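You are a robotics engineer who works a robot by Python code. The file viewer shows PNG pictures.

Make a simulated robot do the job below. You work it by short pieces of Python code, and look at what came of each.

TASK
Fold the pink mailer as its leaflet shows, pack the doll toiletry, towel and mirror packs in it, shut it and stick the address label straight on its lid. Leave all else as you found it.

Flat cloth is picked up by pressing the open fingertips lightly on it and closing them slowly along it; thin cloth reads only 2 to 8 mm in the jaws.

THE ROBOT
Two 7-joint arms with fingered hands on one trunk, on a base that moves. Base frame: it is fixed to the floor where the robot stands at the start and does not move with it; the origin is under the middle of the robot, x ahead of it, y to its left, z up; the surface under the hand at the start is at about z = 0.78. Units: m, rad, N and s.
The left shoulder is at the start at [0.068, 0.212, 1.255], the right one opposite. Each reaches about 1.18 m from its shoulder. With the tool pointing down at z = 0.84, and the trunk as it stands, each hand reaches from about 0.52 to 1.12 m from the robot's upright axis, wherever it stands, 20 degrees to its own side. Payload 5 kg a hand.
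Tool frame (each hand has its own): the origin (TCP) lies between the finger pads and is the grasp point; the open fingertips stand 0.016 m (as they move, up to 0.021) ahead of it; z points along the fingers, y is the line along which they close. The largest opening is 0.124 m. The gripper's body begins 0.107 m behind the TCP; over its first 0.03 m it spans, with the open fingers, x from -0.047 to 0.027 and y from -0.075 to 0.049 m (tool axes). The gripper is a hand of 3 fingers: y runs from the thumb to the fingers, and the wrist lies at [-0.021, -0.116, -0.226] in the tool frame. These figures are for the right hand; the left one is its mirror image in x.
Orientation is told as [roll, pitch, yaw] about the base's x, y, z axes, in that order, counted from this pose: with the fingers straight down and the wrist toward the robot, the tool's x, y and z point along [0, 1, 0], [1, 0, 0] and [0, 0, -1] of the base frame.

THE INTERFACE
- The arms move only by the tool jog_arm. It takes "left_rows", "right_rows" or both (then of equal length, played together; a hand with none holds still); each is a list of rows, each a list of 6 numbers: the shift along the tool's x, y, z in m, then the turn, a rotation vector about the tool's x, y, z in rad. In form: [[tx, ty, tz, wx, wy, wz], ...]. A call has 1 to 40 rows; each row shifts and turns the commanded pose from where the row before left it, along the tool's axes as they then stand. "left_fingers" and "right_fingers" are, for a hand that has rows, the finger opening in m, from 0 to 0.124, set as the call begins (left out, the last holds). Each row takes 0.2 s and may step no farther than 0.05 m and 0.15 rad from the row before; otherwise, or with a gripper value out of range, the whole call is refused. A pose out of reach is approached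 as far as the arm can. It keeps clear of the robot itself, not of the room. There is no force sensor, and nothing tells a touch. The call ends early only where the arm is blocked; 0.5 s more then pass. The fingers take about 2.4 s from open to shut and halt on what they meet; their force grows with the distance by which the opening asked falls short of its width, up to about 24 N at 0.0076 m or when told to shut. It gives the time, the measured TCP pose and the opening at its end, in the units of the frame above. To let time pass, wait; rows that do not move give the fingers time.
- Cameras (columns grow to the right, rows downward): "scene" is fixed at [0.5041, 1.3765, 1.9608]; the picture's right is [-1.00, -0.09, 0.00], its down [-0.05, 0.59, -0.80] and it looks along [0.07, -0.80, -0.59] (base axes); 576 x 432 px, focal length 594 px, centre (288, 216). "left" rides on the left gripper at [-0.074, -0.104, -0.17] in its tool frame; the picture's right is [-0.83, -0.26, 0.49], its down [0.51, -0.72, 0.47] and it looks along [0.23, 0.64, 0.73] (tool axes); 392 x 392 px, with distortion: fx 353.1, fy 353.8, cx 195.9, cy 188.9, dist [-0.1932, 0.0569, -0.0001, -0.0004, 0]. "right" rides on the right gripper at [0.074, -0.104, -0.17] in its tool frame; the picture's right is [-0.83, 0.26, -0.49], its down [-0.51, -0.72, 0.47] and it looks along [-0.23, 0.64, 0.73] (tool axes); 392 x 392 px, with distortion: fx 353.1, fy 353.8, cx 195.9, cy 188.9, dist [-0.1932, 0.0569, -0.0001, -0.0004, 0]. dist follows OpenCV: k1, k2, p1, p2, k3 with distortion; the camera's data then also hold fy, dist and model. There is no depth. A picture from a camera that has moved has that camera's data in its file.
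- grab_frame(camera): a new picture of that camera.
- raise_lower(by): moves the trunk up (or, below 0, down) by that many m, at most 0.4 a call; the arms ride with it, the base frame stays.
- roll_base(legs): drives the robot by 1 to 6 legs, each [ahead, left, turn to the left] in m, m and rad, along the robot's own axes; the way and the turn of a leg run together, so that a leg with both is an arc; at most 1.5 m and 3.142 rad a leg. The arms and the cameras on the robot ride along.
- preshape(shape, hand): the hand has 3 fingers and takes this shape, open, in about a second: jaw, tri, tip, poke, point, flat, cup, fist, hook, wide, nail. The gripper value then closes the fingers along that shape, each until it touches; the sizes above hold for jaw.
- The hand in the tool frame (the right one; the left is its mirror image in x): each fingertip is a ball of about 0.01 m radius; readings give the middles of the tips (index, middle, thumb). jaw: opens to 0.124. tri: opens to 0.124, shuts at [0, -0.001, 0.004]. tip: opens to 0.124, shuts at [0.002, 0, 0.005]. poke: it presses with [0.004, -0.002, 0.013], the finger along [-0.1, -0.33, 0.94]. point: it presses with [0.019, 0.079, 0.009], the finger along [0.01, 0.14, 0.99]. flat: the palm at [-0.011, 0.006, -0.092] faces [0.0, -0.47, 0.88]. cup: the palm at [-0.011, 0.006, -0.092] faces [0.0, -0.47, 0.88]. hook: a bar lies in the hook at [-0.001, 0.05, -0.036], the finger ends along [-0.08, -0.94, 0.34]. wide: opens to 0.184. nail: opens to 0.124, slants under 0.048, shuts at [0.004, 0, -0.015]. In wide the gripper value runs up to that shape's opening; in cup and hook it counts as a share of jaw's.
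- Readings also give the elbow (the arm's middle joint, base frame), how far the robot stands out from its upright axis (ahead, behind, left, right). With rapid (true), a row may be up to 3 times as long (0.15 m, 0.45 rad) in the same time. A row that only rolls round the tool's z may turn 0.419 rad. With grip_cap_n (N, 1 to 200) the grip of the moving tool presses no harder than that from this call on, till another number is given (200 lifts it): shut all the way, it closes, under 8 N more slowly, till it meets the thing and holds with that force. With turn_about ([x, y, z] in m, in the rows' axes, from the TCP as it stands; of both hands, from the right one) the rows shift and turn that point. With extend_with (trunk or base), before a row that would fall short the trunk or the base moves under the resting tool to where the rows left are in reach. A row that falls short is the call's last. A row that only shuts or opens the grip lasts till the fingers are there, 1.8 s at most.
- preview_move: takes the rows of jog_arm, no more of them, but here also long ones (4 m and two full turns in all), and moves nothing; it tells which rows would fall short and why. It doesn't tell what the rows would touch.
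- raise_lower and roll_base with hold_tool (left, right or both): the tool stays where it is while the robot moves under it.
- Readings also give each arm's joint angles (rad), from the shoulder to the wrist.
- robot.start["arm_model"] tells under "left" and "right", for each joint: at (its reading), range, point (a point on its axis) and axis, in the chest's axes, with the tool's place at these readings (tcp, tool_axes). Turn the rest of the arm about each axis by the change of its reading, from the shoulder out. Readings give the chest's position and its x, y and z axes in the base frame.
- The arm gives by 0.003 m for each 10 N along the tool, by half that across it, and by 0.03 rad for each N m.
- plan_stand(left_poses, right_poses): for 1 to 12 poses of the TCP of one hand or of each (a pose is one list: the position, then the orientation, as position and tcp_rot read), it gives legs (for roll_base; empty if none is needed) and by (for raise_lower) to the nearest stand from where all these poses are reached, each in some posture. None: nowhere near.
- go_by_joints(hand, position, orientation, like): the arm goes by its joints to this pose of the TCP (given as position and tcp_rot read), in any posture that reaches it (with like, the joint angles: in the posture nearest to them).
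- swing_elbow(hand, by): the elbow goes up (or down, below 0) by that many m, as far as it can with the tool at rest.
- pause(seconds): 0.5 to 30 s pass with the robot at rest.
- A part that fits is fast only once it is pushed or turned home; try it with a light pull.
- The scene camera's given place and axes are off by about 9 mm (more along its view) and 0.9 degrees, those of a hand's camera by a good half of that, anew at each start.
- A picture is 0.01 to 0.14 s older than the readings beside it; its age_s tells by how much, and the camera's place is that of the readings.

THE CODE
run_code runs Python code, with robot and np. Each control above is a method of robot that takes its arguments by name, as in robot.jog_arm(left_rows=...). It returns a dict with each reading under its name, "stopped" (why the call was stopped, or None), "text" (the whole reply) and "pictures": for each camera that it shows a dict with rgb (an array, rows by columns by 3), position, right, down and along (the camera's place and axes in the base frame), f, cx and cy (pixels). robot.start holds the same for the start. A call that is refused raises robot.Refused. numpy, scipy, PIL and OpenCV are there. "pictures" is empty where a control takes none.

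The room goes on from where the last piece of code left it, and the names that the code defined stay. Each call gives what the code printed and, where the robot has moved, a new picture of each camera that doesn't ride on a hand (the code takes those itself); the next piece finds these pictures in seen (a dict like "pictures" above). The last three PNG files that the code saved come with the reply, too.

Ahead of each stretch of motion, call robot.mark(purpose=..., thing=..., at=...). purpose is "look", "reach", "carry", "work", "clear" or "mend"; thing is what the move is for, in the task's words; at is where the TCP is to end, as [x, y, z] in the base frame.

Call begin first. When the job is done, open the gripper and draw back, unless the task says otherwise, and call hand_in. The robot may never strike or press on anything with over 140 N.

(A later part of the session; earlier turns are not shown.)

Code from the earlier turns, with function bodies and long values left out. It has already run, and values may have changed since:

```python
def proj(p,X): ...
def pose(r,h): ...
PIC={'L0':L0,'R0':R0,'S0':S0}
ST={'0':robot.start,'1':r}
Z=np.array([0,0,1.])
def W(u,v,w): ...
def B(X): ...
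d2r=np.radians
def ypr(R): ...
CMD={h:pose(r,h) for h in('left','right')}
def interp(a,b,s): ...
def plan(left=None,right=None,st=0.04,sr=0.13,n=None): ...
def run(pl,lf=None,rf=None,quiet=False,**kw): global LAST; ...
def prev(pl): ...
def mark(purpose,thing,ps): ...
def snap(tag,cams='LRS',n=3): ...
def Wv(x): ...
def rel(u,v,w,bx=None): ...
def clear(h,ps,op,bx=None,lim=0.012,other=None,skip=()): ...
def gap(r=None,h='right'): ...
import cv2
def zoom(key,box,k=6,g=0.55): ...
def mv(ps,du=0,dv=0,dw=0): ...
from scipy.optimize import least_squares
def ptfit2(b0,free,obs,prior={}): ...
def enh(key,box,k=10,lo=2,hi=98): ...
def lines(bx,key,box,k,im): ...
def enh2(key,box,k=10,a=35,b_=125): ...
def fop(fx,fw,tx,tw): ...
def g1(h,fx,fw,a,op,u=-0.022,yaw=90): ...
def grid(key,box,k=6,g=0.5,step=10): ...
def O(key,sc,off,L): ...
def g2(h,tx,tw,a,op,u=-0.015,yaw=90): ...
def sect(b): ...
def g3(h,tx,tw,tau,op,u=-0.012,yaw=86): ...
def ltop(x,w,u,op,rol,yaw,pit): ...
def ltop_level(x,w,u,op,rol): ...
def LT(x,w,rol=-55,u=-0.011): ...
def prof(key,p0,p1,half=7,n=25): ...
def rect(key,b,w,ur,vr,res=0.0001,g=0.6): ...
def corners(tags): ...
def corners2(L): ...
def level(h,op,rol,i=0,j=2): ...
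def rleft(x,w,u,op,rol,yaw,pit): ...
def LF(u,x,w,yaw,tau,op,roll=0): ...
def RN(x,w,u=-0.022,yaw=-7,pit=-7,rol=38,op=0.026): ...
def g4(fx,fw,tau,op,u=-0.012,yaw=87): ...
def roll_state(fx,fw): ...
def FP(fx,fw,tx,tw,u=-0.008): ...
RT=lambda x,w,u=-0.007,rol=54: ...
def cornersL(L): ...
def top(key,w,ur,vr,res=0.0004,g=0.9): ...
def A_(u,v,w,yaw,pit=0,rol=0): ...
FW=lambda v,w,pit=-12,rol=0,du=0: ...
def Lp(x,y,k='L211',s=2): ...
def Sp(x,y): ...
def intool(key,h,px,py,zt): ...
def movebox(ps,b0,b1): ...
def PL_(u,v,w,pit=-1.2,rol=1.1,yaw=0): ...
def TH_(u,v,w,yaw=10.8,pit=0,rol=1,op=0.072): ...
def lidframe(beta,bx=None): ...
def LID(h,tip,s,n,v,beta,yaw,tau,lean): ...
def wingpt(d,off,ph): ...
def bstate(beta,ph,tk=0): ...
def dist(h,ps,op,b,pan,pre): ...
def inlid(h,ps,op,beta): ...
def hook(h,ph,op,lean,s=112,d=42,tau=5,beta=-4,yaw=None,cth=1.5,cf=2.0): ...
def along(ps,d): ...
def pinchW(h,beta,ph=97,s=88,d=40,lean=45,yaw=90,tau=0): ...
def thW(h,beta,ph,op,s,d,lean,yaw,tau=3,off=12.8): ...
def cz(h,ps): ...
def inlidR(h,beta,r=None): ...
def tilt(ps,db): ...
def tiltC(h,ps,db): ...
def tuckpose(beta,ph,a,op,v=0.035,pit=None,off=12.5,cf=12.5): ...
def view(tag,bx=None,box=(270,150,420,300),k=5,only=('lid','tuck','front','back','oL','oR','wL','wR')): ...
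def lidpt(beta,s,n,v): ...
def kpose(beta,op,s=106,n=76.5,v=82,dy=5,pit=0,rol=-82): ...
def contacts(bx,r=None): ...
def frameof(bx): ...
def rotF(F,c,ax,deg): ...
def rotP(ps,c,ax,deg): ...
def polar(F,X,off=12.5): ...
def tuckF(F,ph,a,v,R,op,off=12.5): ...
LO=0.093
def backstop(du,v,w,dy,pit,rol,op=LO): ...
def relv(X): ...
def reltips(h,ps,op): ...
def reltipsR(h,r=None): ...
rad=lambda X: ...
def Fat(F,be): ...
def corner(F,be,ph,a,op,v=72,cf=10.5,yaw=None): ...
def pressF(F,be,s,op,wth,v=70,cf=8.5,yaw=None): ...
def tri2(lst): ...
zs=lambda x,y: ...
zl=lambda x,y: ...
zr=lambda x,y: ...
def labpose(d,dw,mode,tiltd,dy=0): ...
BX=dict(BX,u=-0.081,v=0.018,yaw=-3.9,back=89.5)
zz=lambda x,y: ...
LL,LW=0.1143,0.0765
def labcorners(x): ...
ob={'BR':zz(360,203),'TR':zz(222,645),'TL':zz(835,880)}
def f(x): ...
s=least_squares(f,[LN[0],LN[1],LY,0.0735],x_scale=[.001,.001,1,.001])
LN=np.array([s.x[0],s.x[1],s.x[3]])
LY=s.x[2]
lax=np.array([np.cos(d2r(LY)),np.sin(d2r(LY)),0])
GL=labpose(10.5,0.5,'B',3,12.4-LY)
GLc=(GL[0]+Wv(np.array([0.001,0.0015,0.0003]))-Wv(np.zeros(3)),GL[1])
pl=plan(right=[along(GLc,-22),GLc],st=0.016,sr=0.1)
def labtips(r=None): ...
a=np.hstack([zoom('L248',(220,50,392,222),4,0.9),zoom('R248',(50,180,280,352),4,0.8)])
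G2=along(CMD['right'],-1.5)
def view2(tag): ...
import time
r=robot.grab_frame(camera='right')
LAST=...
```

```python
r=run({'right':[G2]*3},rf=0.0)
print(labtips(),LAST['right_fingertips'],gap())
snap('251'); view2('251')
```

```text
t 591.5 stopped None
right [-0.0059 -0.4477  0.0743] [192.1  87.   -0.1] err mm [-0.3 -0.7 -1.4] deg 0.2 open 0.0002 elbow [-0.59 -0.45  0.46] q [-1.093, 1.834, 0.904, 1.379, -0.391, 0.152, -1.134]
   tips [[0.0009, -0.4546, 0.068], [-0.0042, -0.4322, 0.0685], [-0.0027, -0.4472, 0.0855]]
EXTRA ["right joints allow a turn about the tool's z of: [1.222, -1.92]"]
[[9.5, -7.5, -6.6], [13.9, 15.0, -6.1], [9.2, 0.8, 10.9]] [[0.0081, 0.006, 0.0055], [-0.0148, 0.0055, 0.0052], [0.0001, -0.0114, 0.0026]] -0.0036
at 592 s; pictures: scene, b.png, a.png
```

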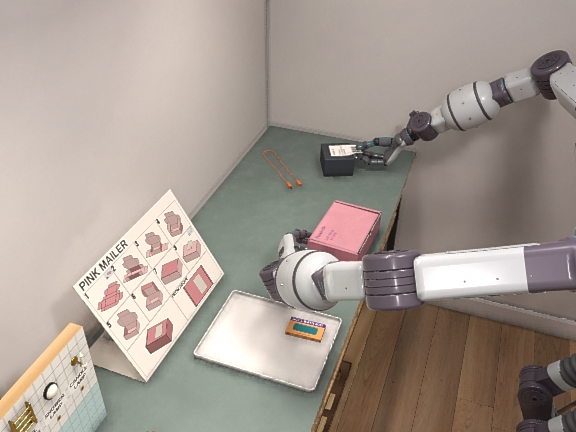

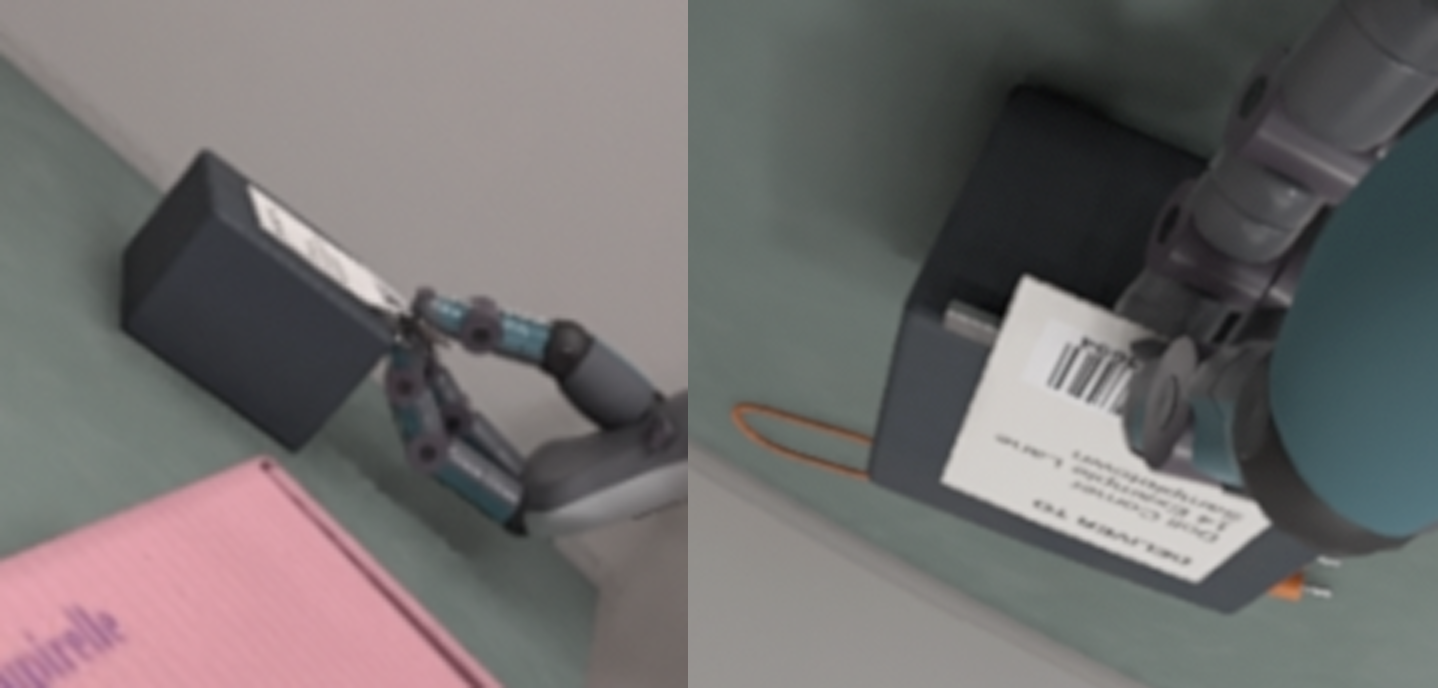

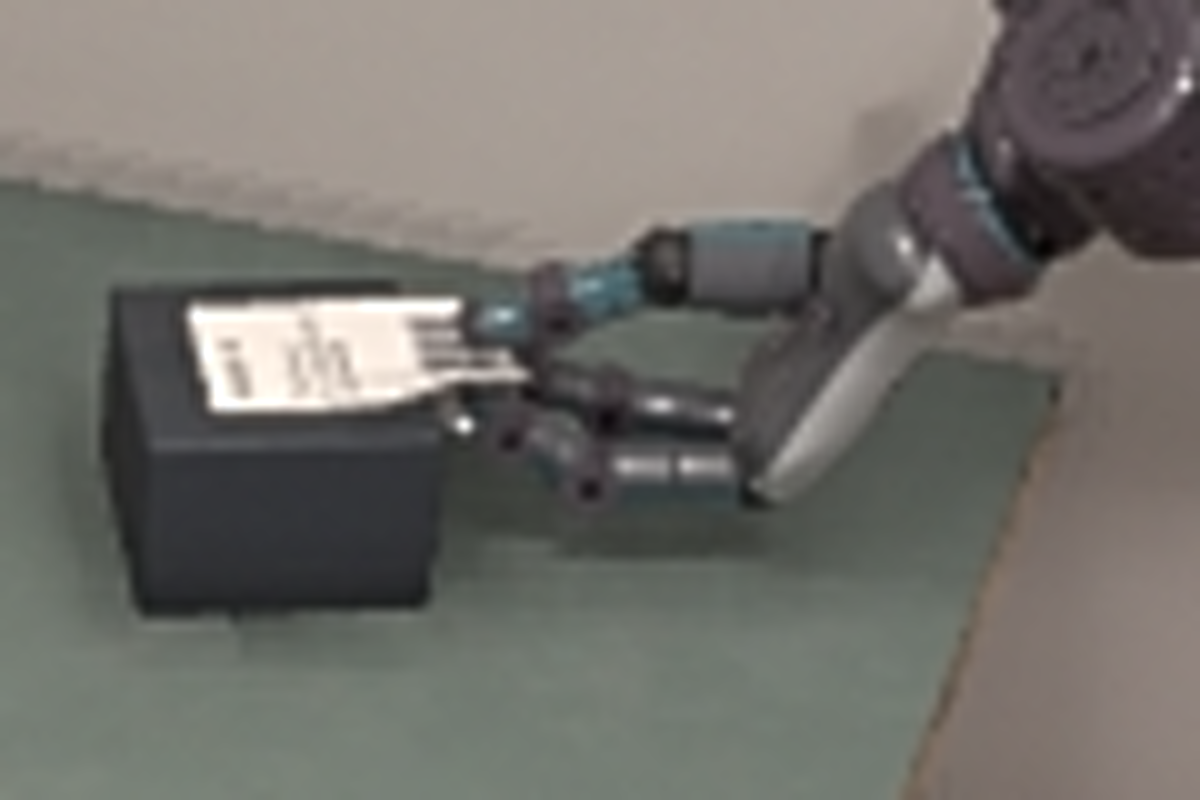

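```python
lcross=Wv(np.array([-lax[1],lax[0],0]))-Wv(np.zeros(3)); laxB=Wv(lax)-Wv(np.zeros(3))
def peel(dd,h,tl):
    ps=rotP(G2,G2[0]+G2[1]@np.array([0,-0.003,0.004]),lcross,tl); return (ps[0]+(laxB*dd+Z*h)/1000,ps[1])
PE=[peel(1,12,5),peel(7,26,12),peel(13,40,18)]
print([np.round(ypr(p[1])) for p in PE],PE[-1][1][:,2])
pl=plan(right=PE,st=0.009,sr=0.08); r=prev(pl)
mark('work','peel the address label off its dispenser',peel(30,85,28))
r=run(pl)
print(labtips(),LAST['right_fingertips'],gap())
snap('252'); view2('252')
```

```text
[array([-160.,   82.,    7.]), array([-158.,   75.,    9.]), array([-158.,   69.,   10.])] [ 0.9346 -0.0515 -0.352 ]
every row is in reach
right fingertips at the last pose, as now bent (base frame): [[0.423, -0.578, 0.889], [0.424, -0.555, 0.889], [0.427, -0.569, 0.905]]
t 593.1 stopped None
right [ 0.0055 -0.4405  0.1131] [-157.9   69.    10.1] err mm [-0.1  1.5 -4. ] deg 0.3 open 0.0002 elbow [-0.5  -0.4   0.59] q [-0.574, 2.133, 0.19, 1.382, -0.588, 0.272, -0.632]
   tips [[0.0104, -0.4482, 0.1061], [0.0053, -0.4259, 0.1052], [0.0125, -0.4379, 0.121]]
EXTRA ["right joints allow a turn about the tool's z of: [4.712, -0.524]"]
[[20.7, -5.5, 31.5], [25.2, 17.0, 30.6], [26.9, 3.0, 46.4]] [[0.0081, 0.006, 0.0055], [-0.0148, 0.0055, 0.0052], [-0.0005, -0.01, 0.0041]] -0.005
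at 593 s; pictures: scene, b.png, a.png
```

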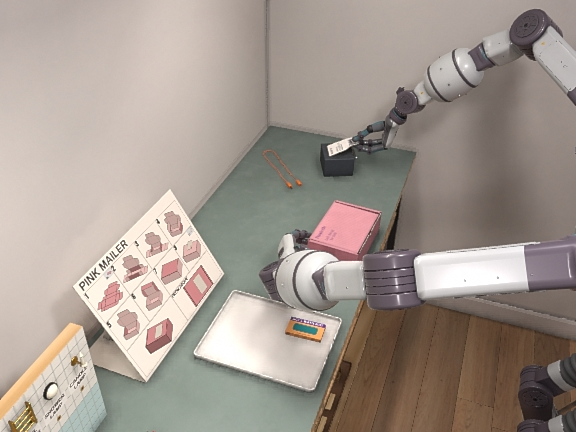

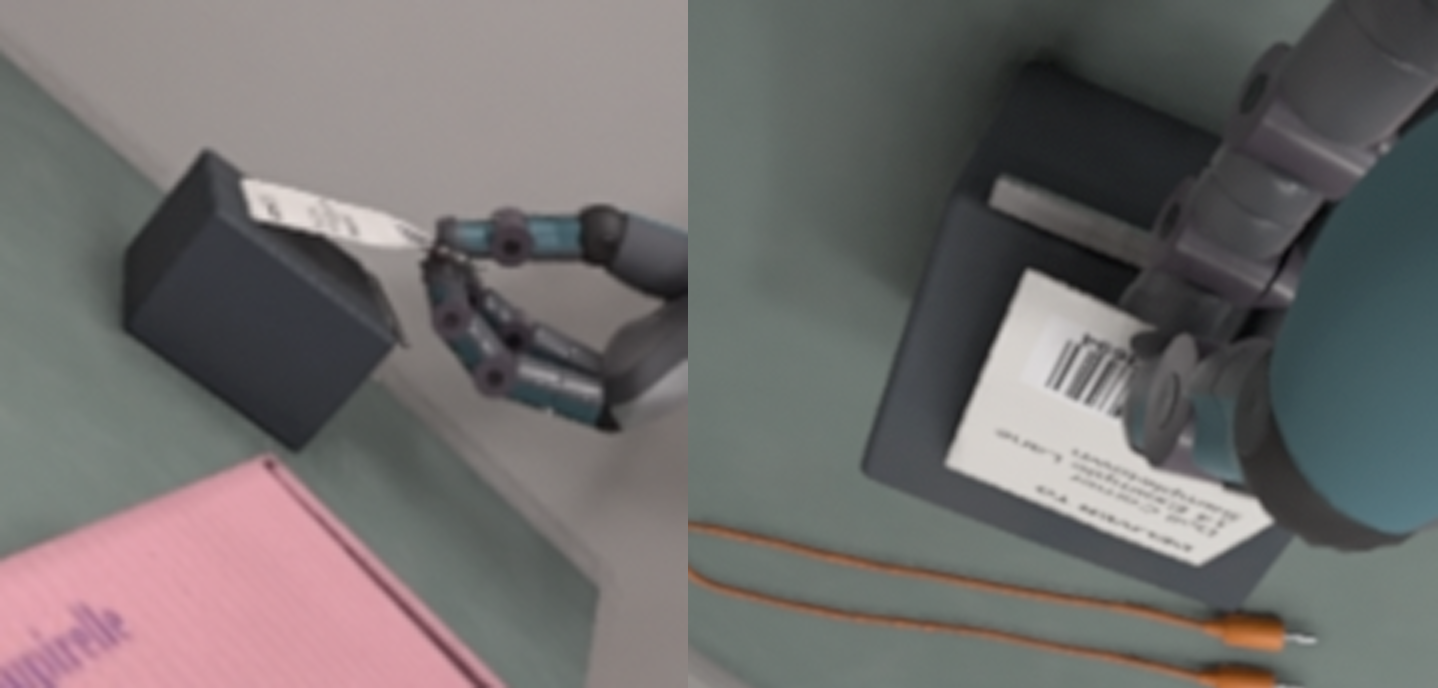

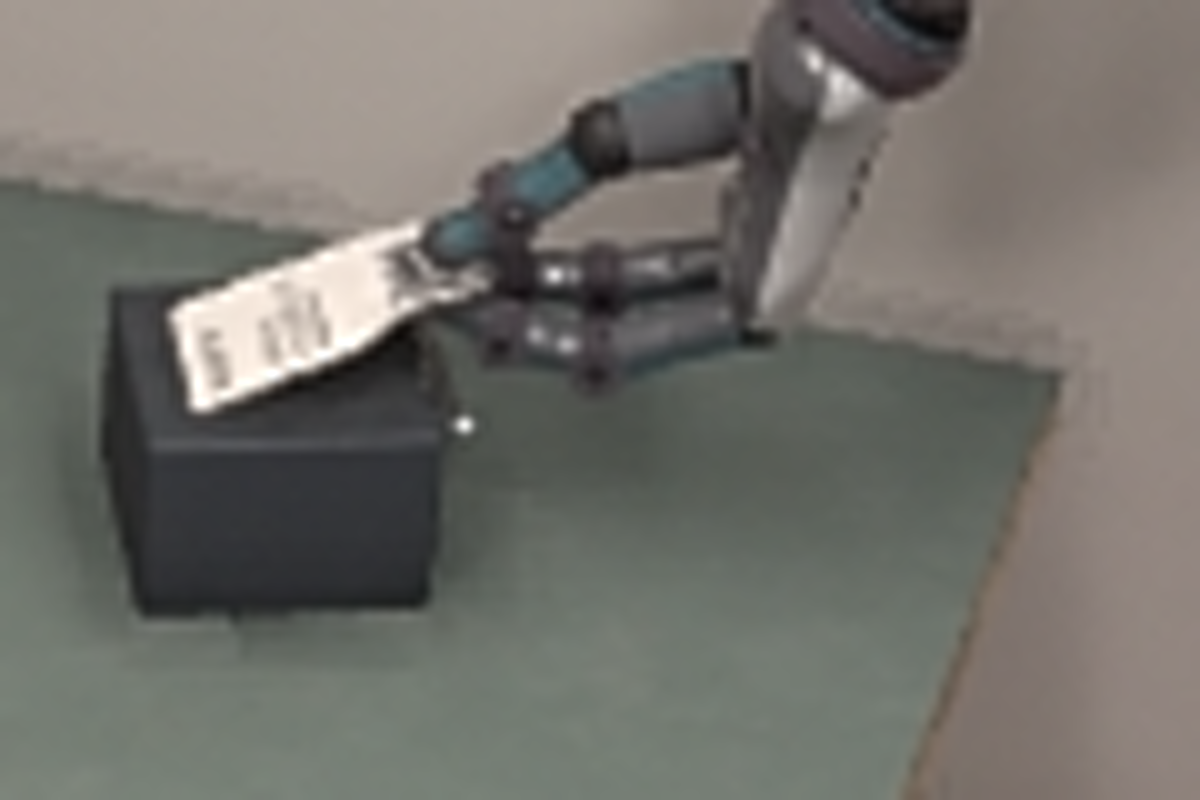

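```python
zS=lambda x,y:((x+0.5)/10-0.5+310,(y+0.5)/10-0.5+115)
zL=lambda x,y:((x+0.5)/4-0.5+220,(y+0.5)/4-0.5+50)
zR=lambda x,y:((x-688+0.5)/3-0.5+30,(y+0.5)/3-0.5+150)
P={'TL':[('S252',zS(195,415)),('L252',zL(250,220)),('R252',zR(1198,566))],
'TR':[('S252',zS(167,308)),('L252',zL(240,178)),('R252',zR(946,463))],
'BR':[('S252',zS(420,222)),('R252',zR(1028,268))],
'BL':[('S252',zS(490,285)),('L252',zL(487,268))]}
pR=pose(ST['252'],'right'); LT={}
for n,l in P.items():
    X,e=tri2(l); LT[n]=pR[1].T@(W(*X)-pR[0]); print(n,X,e,(LT[n]*1000).round(1))
print(np.linalg.norm(LT['TL']-LT['TR']),np.linalg.norm(LT['TR']-LT['BR']),np.linalg.norm(LT['TL']-LT['BL']),np.linalg.norm(LT['BL']-LT['BR']))
cv2.imwrite('a.png',cv2.cvtColor(zoom('S247',(295,190,395,265),13,0.9),cv2.COLOR_RGB2BGR))
cv2.imwrite('b.png',cv2.cvtColor(zoom('L247',(130,150,392,392),5,0.9),cv2.COLOR_RGB2BGR))
```

```text
TL [ 0.0851 -0.3651  0.0746] [ 0.5  0.1 -0.3 -1.2  0.3 -0.4] [-58.5  -0.6 100.4]
TR [ 0.1154 -0.4358  0.0735] [ 1.1  0.5 -0.3 -0.4 -0.1  0.1] [ 16.9  -0.1 115.6]
BR [ 0.0257 -0.4751  0.0999] [ 2.3  2.3 -0.4  0.3] [37.3 10.3 16.8]
BL [-0.0104 -0.4088  0.1235] [ 0.7  0.4 -0.2 -0.4] [-33.7  -8.7 -12.5]
0.07692717335246374 0.10142751106085571 0.1158496870949594 0.07909399471514893
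at 593 s; pictures: a.png, b.png
```

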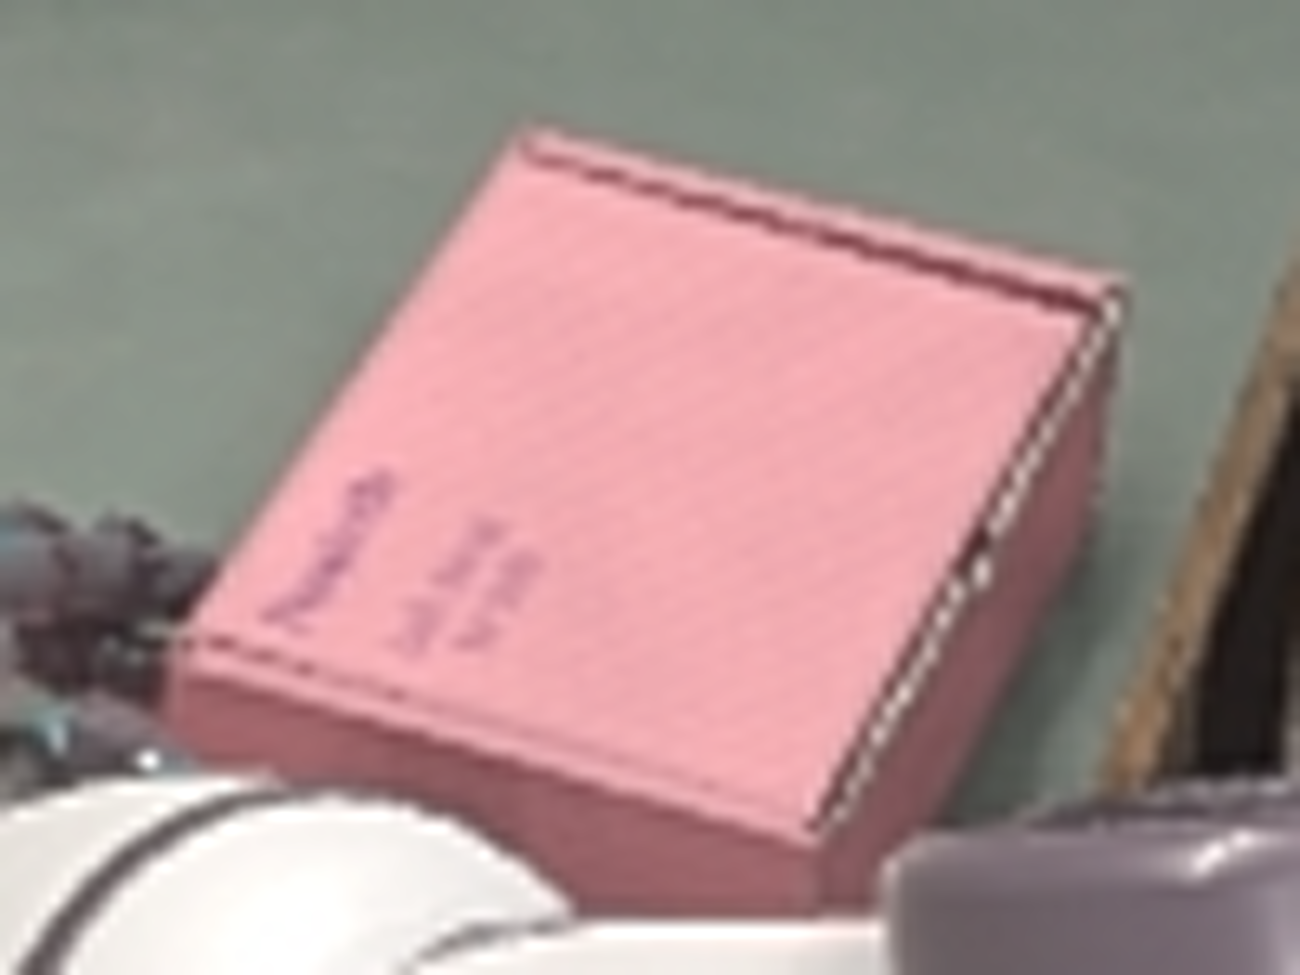

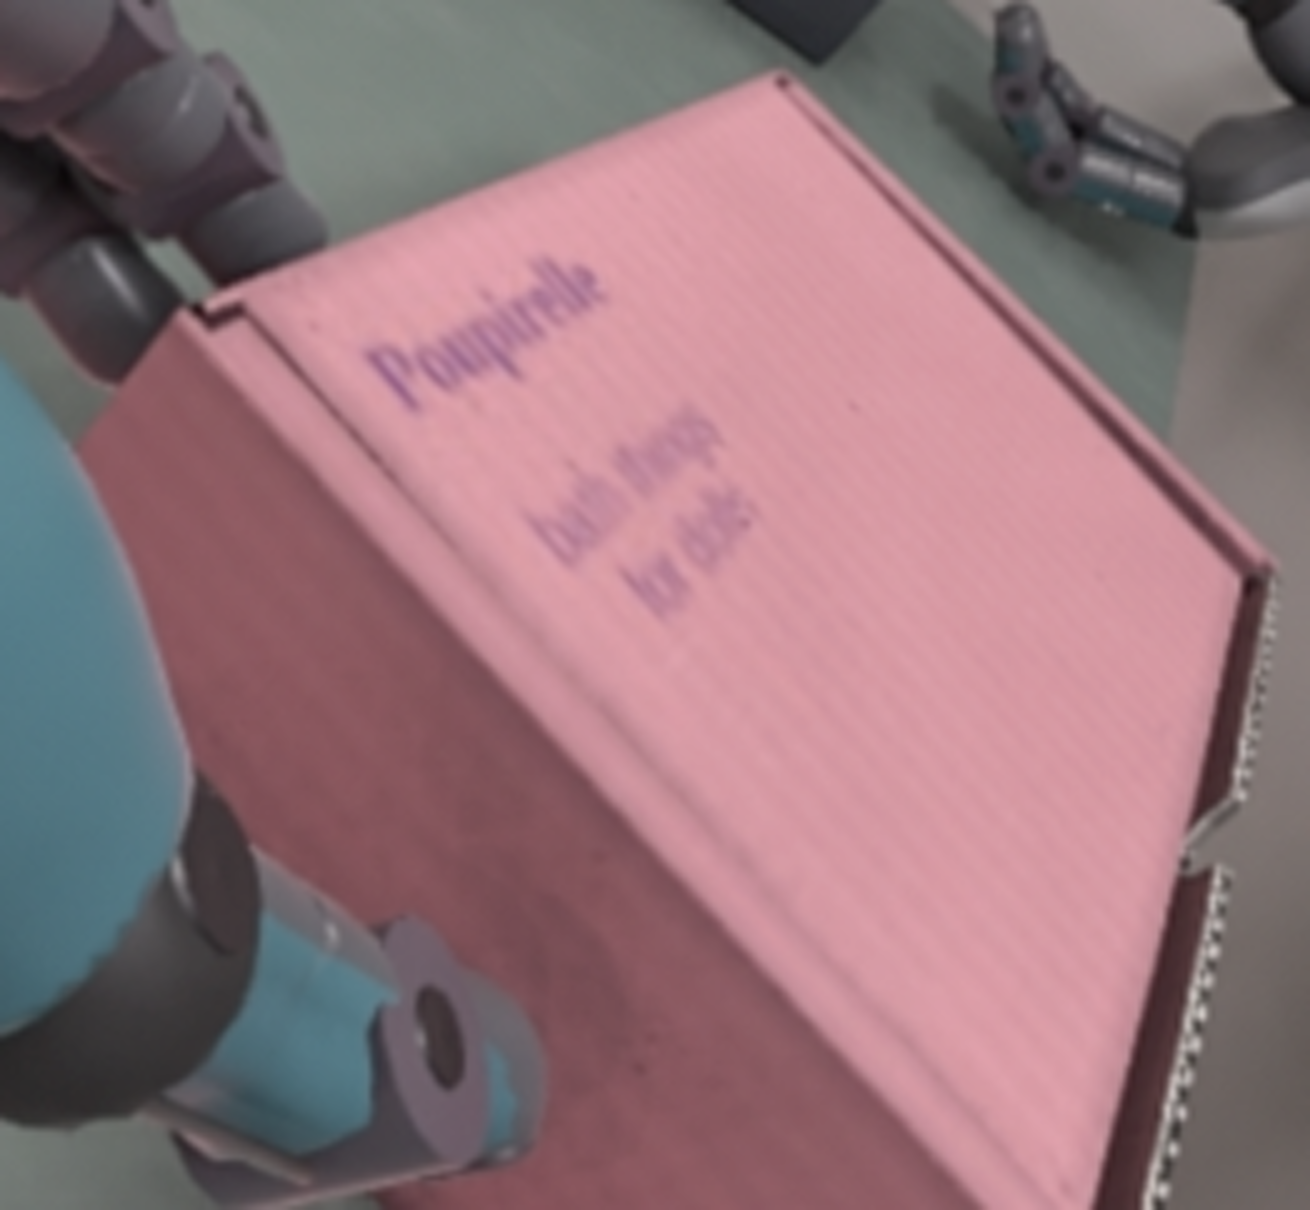

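```python
obs=O('S247',13,(0,0,295,190),[('oR',0.0775,-0.1885,-0.001,527,122),('oR',-0.0775,-0.1885,-0.001,1130,283),('oL',-0.0775,0.1885,-0.001,815,850),('oL',0.0775,0.1885,-0.001,168,668)])
obs+=O('L247',5,(0,0,130,150),[('oL',0.0775,0.1885,-0.001,180,305),('oR',0.0775,-0.1885,-0.001,783,66),('oR',-0.0775,-0.1885,-0.001,1278,562),('lid',0.297,-0.105,-0.001,1243,578)])
B12=ptfit2(bstate(90,90,90),['u','v','yaw','lid'],obs)
BX=dict(BX,u=B12['u'],v=B12['v'],yaw=B12['yaw']); BSH=dict(B12)
def place_from(ps,LT,u,v,w):
    TLb,TRb=[ps[0]+ps[1]@LT[k] for k in('TL','TR')]; d=B(TLb)-B(TRb); yaw=np.degrees(np.arctan2(-d[0],d[1]))
    mid=(TLb+TRb)/2; q=rotP(ps,mid,Z,BX['yaw']-yaw); print('label yaw',round(yaw,2),'turn',round(BX['yaw']-yaw,2))
    return (q[0]+W(*rel(u,v,w))-mid,q[1])
cur=CMD['right']; HV=place_from(cur,LT,0.057,-0.019,0.112)
U1=(cur[0]+Z*0.035-laxB*0.006,cur[1]); p1=B(U1[0]); p2=B(HV[0])
M=(W((p1[0]+p2[0])/2-0.01,(p1[1]+p2[1])/2,0.172),interp(U1,HV,0.5)[1])
pl=plan(right=[U1,M,HV],st=0.03,sr=0.1); print(len(pl['right']),p2)
for ps in pl['right'][::2]: print(B(ps[0]).round(3),B(ps[0]+ps[1]@LT['TL']).round(3),clear('right',ps,0.0,bx=BSH,lim=0.04,other=(pose(LAST,'left'),LO)))
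r=prev(pl)
if 'every row' in r['text']:
    mark('carry','the address label to the mailer lid',mv(HV,0,0,-38))
    r=run(pl); print(LAST['right_fingertips'])
    snap('253')
    a=np.hstack([zoom('L253',(0,0,392,392),2,0.8),zoom('R253',(0,0,392,392),2,0.8)]); cv2.imwrite('b.png',cv2.cvtColor(a,cv2.COLOR_RGB2BGR))
    cv2.imwrite('a.png',cv2.cvtColor(zoom('S253',(295,175,415,265),11,0.9),cv2.COLOR_RGB2BGR))
```

```text
{'u': np.float64(-0.083), 'v': np.float64(0.018), 'yaw': np.float64(-4.4656), 'lid': np.float64(92.2558)} [[0.7, 1.0], [0.1, 0.6], [0.1, 0.1], [0.3, -0.3], [-0.1, 0.1], [0.6, 0.5], [-0.7, 0.2], [-0.5, -0.8]]
label yaw 23.52 turn -27.98
17 [-0.1301  0.0032  0.151 ]
[ 0.001 -0.444  0.146] [ 0.08  -0.368  0.108] 
[-0.017 -0.394  0.157] [ 0.066 -0.323  0.118] 
[-0.036 -0.338  0.162] [ 0.052 -0.272  0.123] 
[-0.054 -0.282  0.167] [ 0.037 -0.221  0.128] 
[-0.073 -0.226  0.172] [ 0.022 -0.171  0.133] 
[-0.088 -0.169  0.167] [ 0.01  -0.12   0.129] 
[-0.102 -0.111  0.162] [-0.001 -0.069  0.123] 
[-0.116 -0.054  0.156] [-0.013 -0.018  0.118] 
[-0.13   0.003  0.151] [-0.025  0.033  0.113] 
every row is in reach
right fingertips at the last pose, as now bent (base frame): [[0.401, -0.113, 0.923], [0.412, -0.094, 0.923], [0.409, -0.108, 0.938]]
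t 597.1 stopped None
right [-0.1309  0.0034  0.1491] [174.1  69.2  10.1] err mm [-0.8  0.2 -1.9] deg 0.3 open 0.0002 elbow [-0.37 -0.28  0.58] q [-0.808, 2.443, 0.829, 2.171, 0.878, -1.206, -1.183]
   tips [[-0.1303, -0.0057, 0.1421], [-0.1243, 0.0164, 0.1412], [-0.1236, 0.0024, 0.157]]
EXTRA ["right joints allow a turn about the tool's z of: [2.967, -1.047]"]
[[0.0081, 0.006, 0.0055], [-0.0148, 0.0055, 0.0052], [-0.0005, -0.01, 0.0041]]
at 597 s; pictures: scene, b.png, a.png
```

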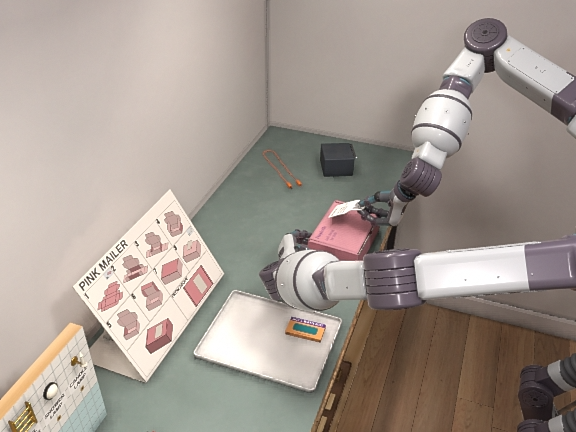

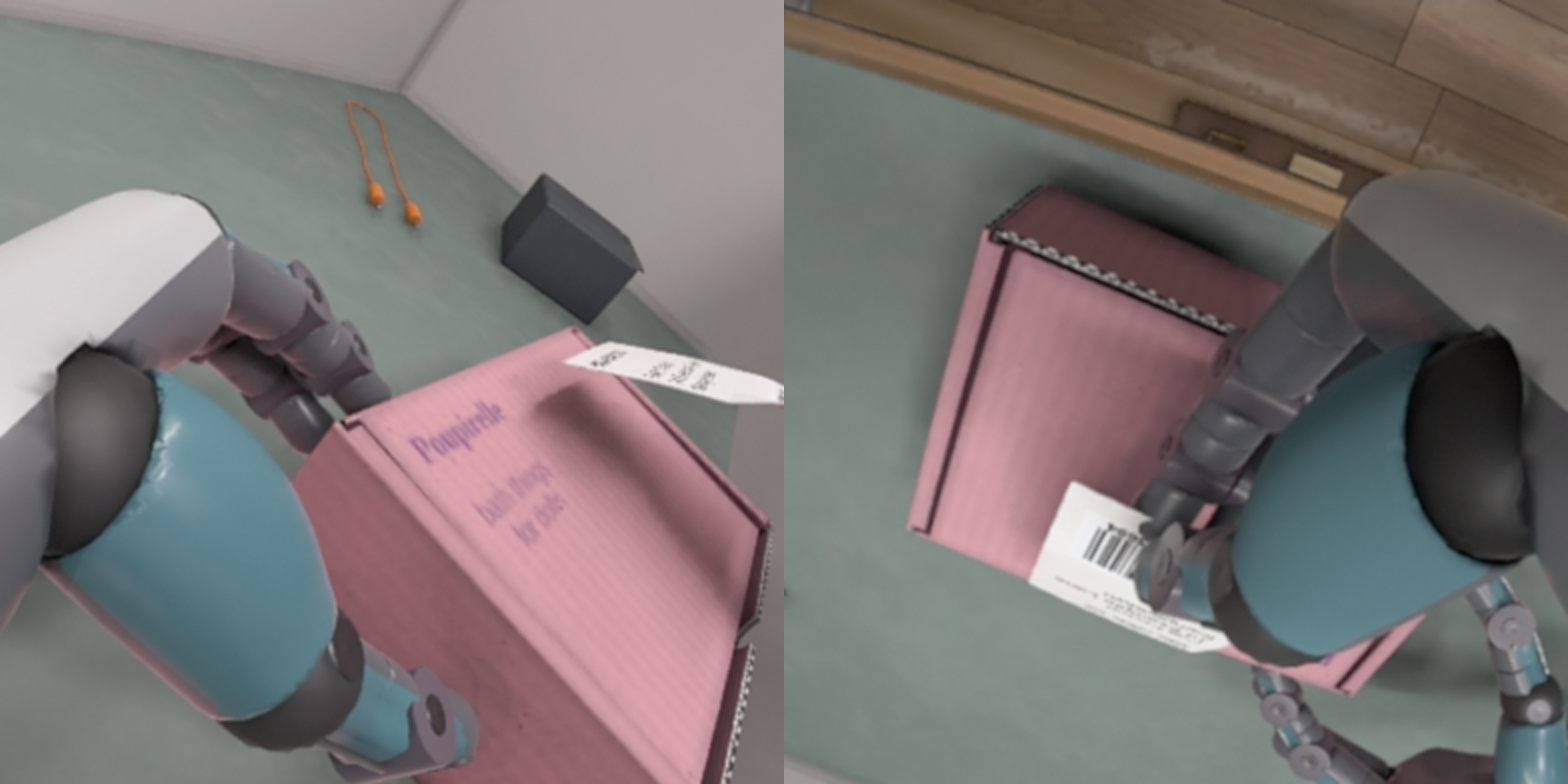

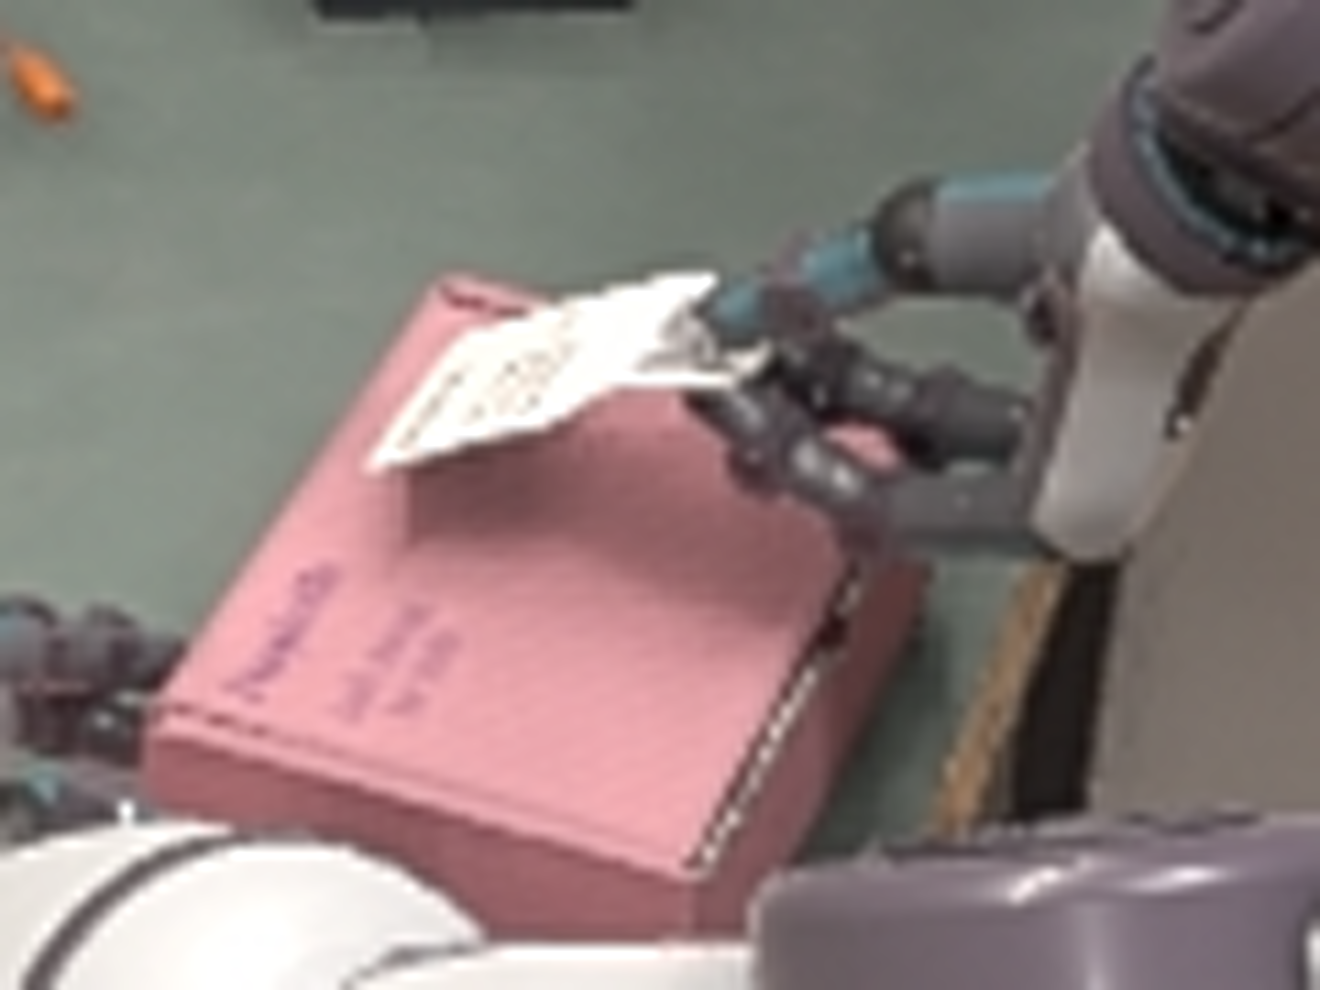

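```python
cv2.imwrite('a.png',cv2.cvtColor(zoom('S253',(320,190,375,230),24,1.6),cv2.COLOR_RGB2BGR))
cv2.imwrite('b.png',cv2.cvtColor(zoom('L253',(265,150,392,225),12,1.3),cv2.COLOR_RGB2BGR))
cv2.imwrite('c.png',cv2.cvtColor(zoom('R253',(50,220,310,360),6,1.1),cv2.COLOR_RGB2BGR))
for k in ('L247','L252','L253'): print(np.round(PIC[k]['position'],4),np.round(PIC[k]['along'],4))
```

```text
[0.5633 0.1532 0.9759] [-0.0257 -0.8701 -0.4922]
[0.5648 0.1529 0.9741] [-0.0262 -0.8714 -0.4898]
[0.564  0.1519 0.9737] [-0.0262 -0.8699 -0.4924]
at 597 s; pictures: a.png, b.png, c.png
```

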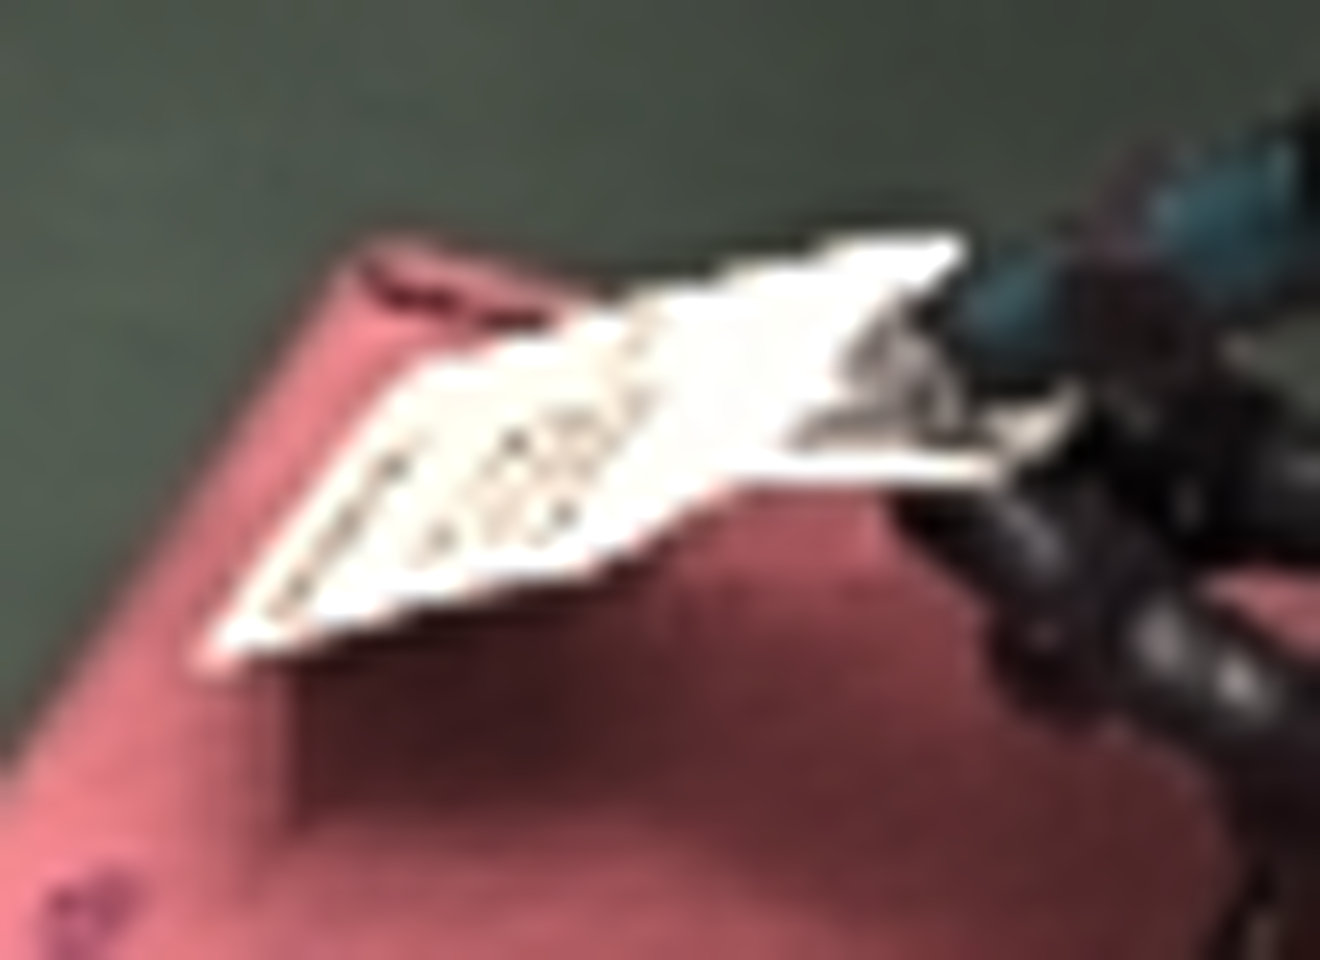

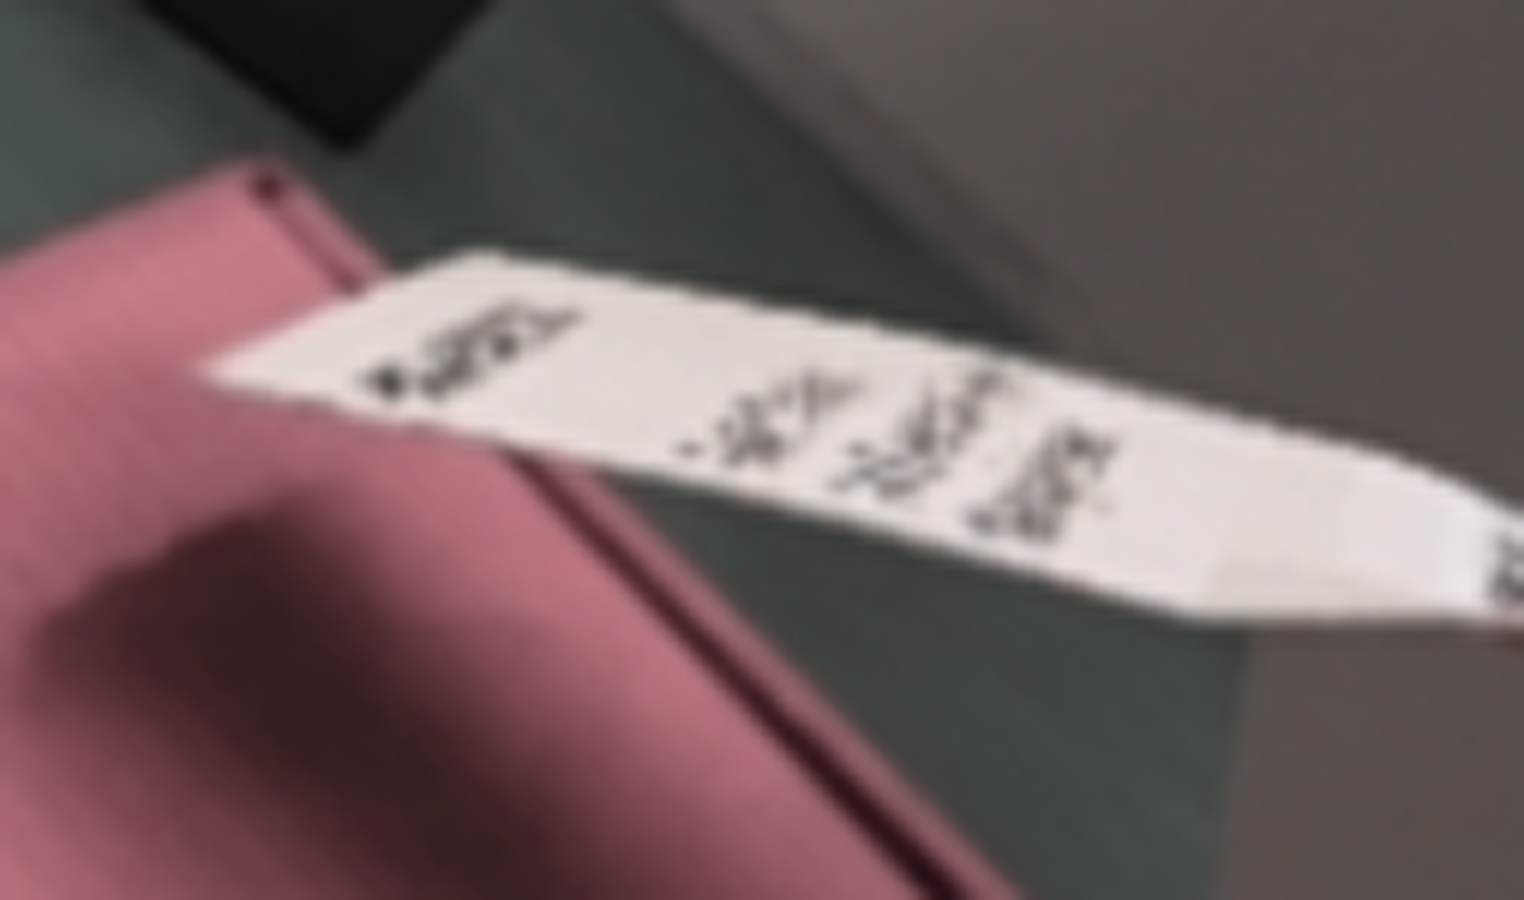

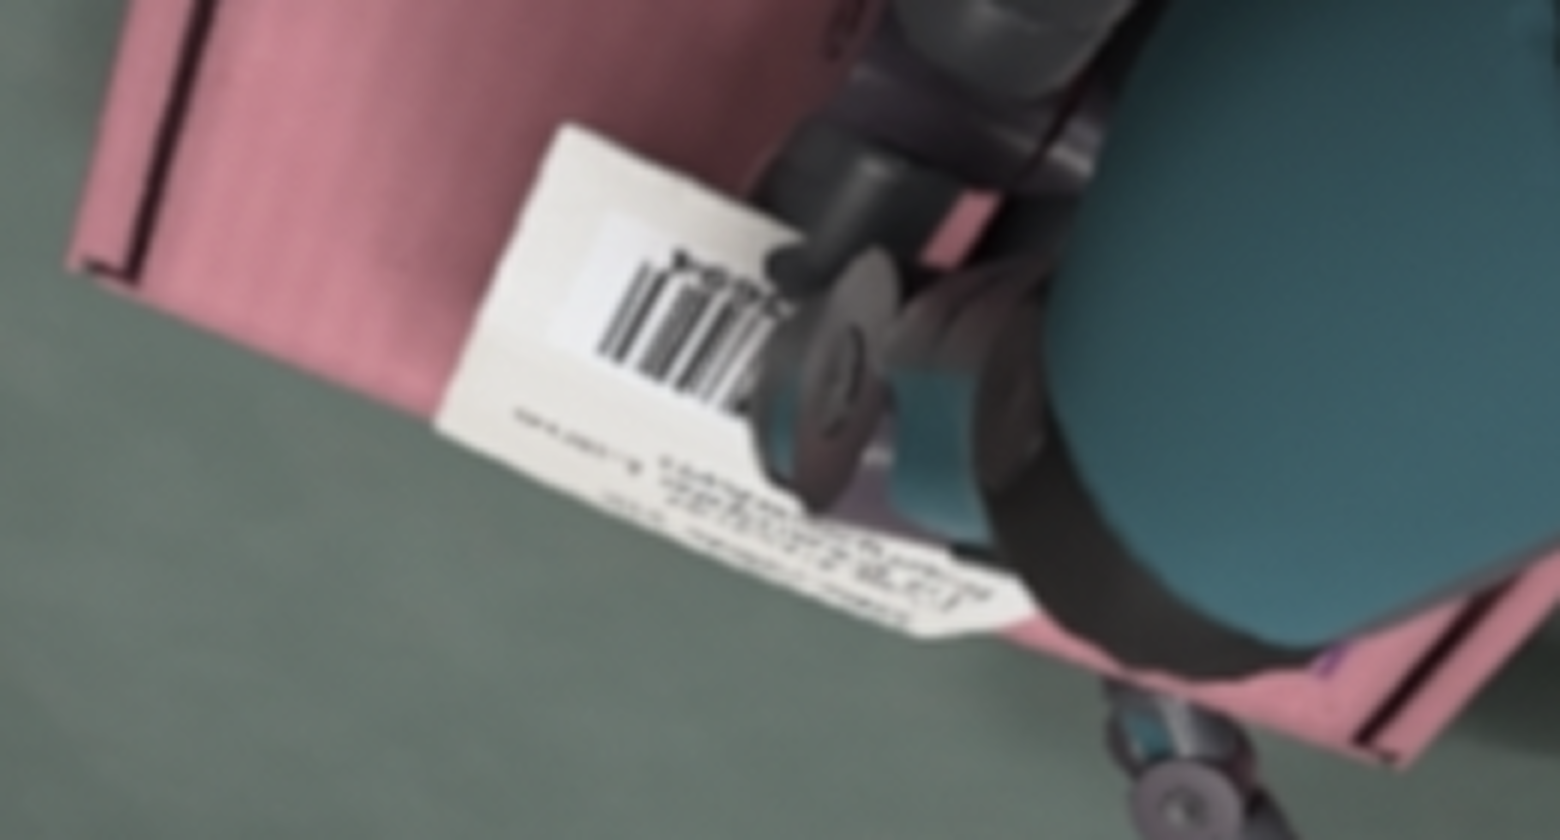

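```python
mkz=lambda k,x0,y0:(lambda x,y:((x+0.5)/k-0.5+x0,(y+0.5)/k-0.5+y0))
zS,zL,zR=mkz(24,320,190),mkz(12,265,150),mkz(6,50,220)
obs=O('R253',6,(0,0,50,220),[('oR',0.0775,-0.1885,-0.001,66,272),('oL',0.0775,0.1885,-0.001,1405,772)])+O('R253',2,(784,0),[('oR',-0.0775,-0.1885,-0.001,984,229),('oR',-0.0775,-0.116,-0.001,1043,184)])
obs+=O('L253',12,(0,0,265,150),[('oR',0.0775,-0.1885,-0.001,272,152)])+O('L253',2,(0,0),[('oL',0.0775,0.1885,-0.001,331,423),('oR',-0.0775,-0.1885,-0.001,773,524)])
obs+=O('S253',11,(0,0,295,175),[('oR',0.0775,-0.1885,-0.001,445,268),('oL',-0.0775,0.1885,-0.001,690,882),('oL',0.0775,0.1885,-0.001,142,730)])
B13=ptfit2(B12,['u','v','yaw'],obs)
for sub in 'RL': ptfit2(B12,['u','v','yaw'],[o for o in obs if o[0][0]==sub])
BX=dict(BX,u=B13['u'],v=B13['v'],yaw=B13['yaw']); BSH=dict(B13)
P={'TL':[('S253',zS(190,675)),('L253',zL(195,373)),('R253',zR(925,640))],
'TR':[('S253',zS(415,365)),('L253',zL(480,246)),('R253',zR(432,428))],
'BR':[('S253',zS(965,238)),('R253',zR(566,122))]}
pR=pose(ST['253'],'right'); LT={}
for n,l in P.items():
    X,e=tri2(l); LT[n]=pR[1].T@(W(*X)-pR[0]); print(n,(relv(W(*X))*1000).round(1),e,(LT[n]*1000).round(1))
d=relv(pR[0]+pR[1]@LT['TL'])-relv(pR[0]+pR[1]@LT['TR']); print('edge',d*1000,'yaw err',np.degrees(np.arctan2(-d[0],d[1])))
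print('pinch',reltipsR('right'))
```

```text
{'u': np.float64(-0.0831), 'v': np.float64(0.016), 'yaw': np.float64(-3.9797)} [[1.2, -0.3], [-0.0, -0.1], [0.4, 1.4], [0.3, 0.0], [1.0, -0.2], [4.5, -0.8], [-0.3, -1.1], [0.7, 0.8], [0.6, -0.2], [0.8, -0.4]]
{'u': np.float64(-0.0833), 'v': np.float64(0.0156), 'yaw': np.float64(-3.9919)} [[0.8, -0.7], [-0.3, -0.3], [-0.1, 0.9], [-0.1, -0.4]]
{'u': np.float64(-0.0825), 'v': np.float64(0.0199), 'yaw': np.float64(-4.111)} [[-0.0, 0.1], [0.1, -0.0], [-0.5, 0.2]]
TL [ 53.4  21.1 101.8] [ 0.3  0.1 -0.  -0.4  0.2 -0.3] [-58.9   9.  100.5]
TR [ 52.2 -55.6  98.9] [ 0.   0.7  0.1 -0.1 -0.1  0. ] [ 16.3  11.2 116.2]
BR [-32.4 -54.9 128. ] [ 3.5  5.  -0.8  1. ] [34.  14.1 28.6]
edge [ 1.175  76.7667  2.9   ] yaw err -0.8768792008683376
pinch [[-46.0, -25.0, 142.0], [-41.0, -2.0, 141.0], [-39.0, -16.0, 157.0]]
at 597 s; pictures: none, as the robot has not moved
```

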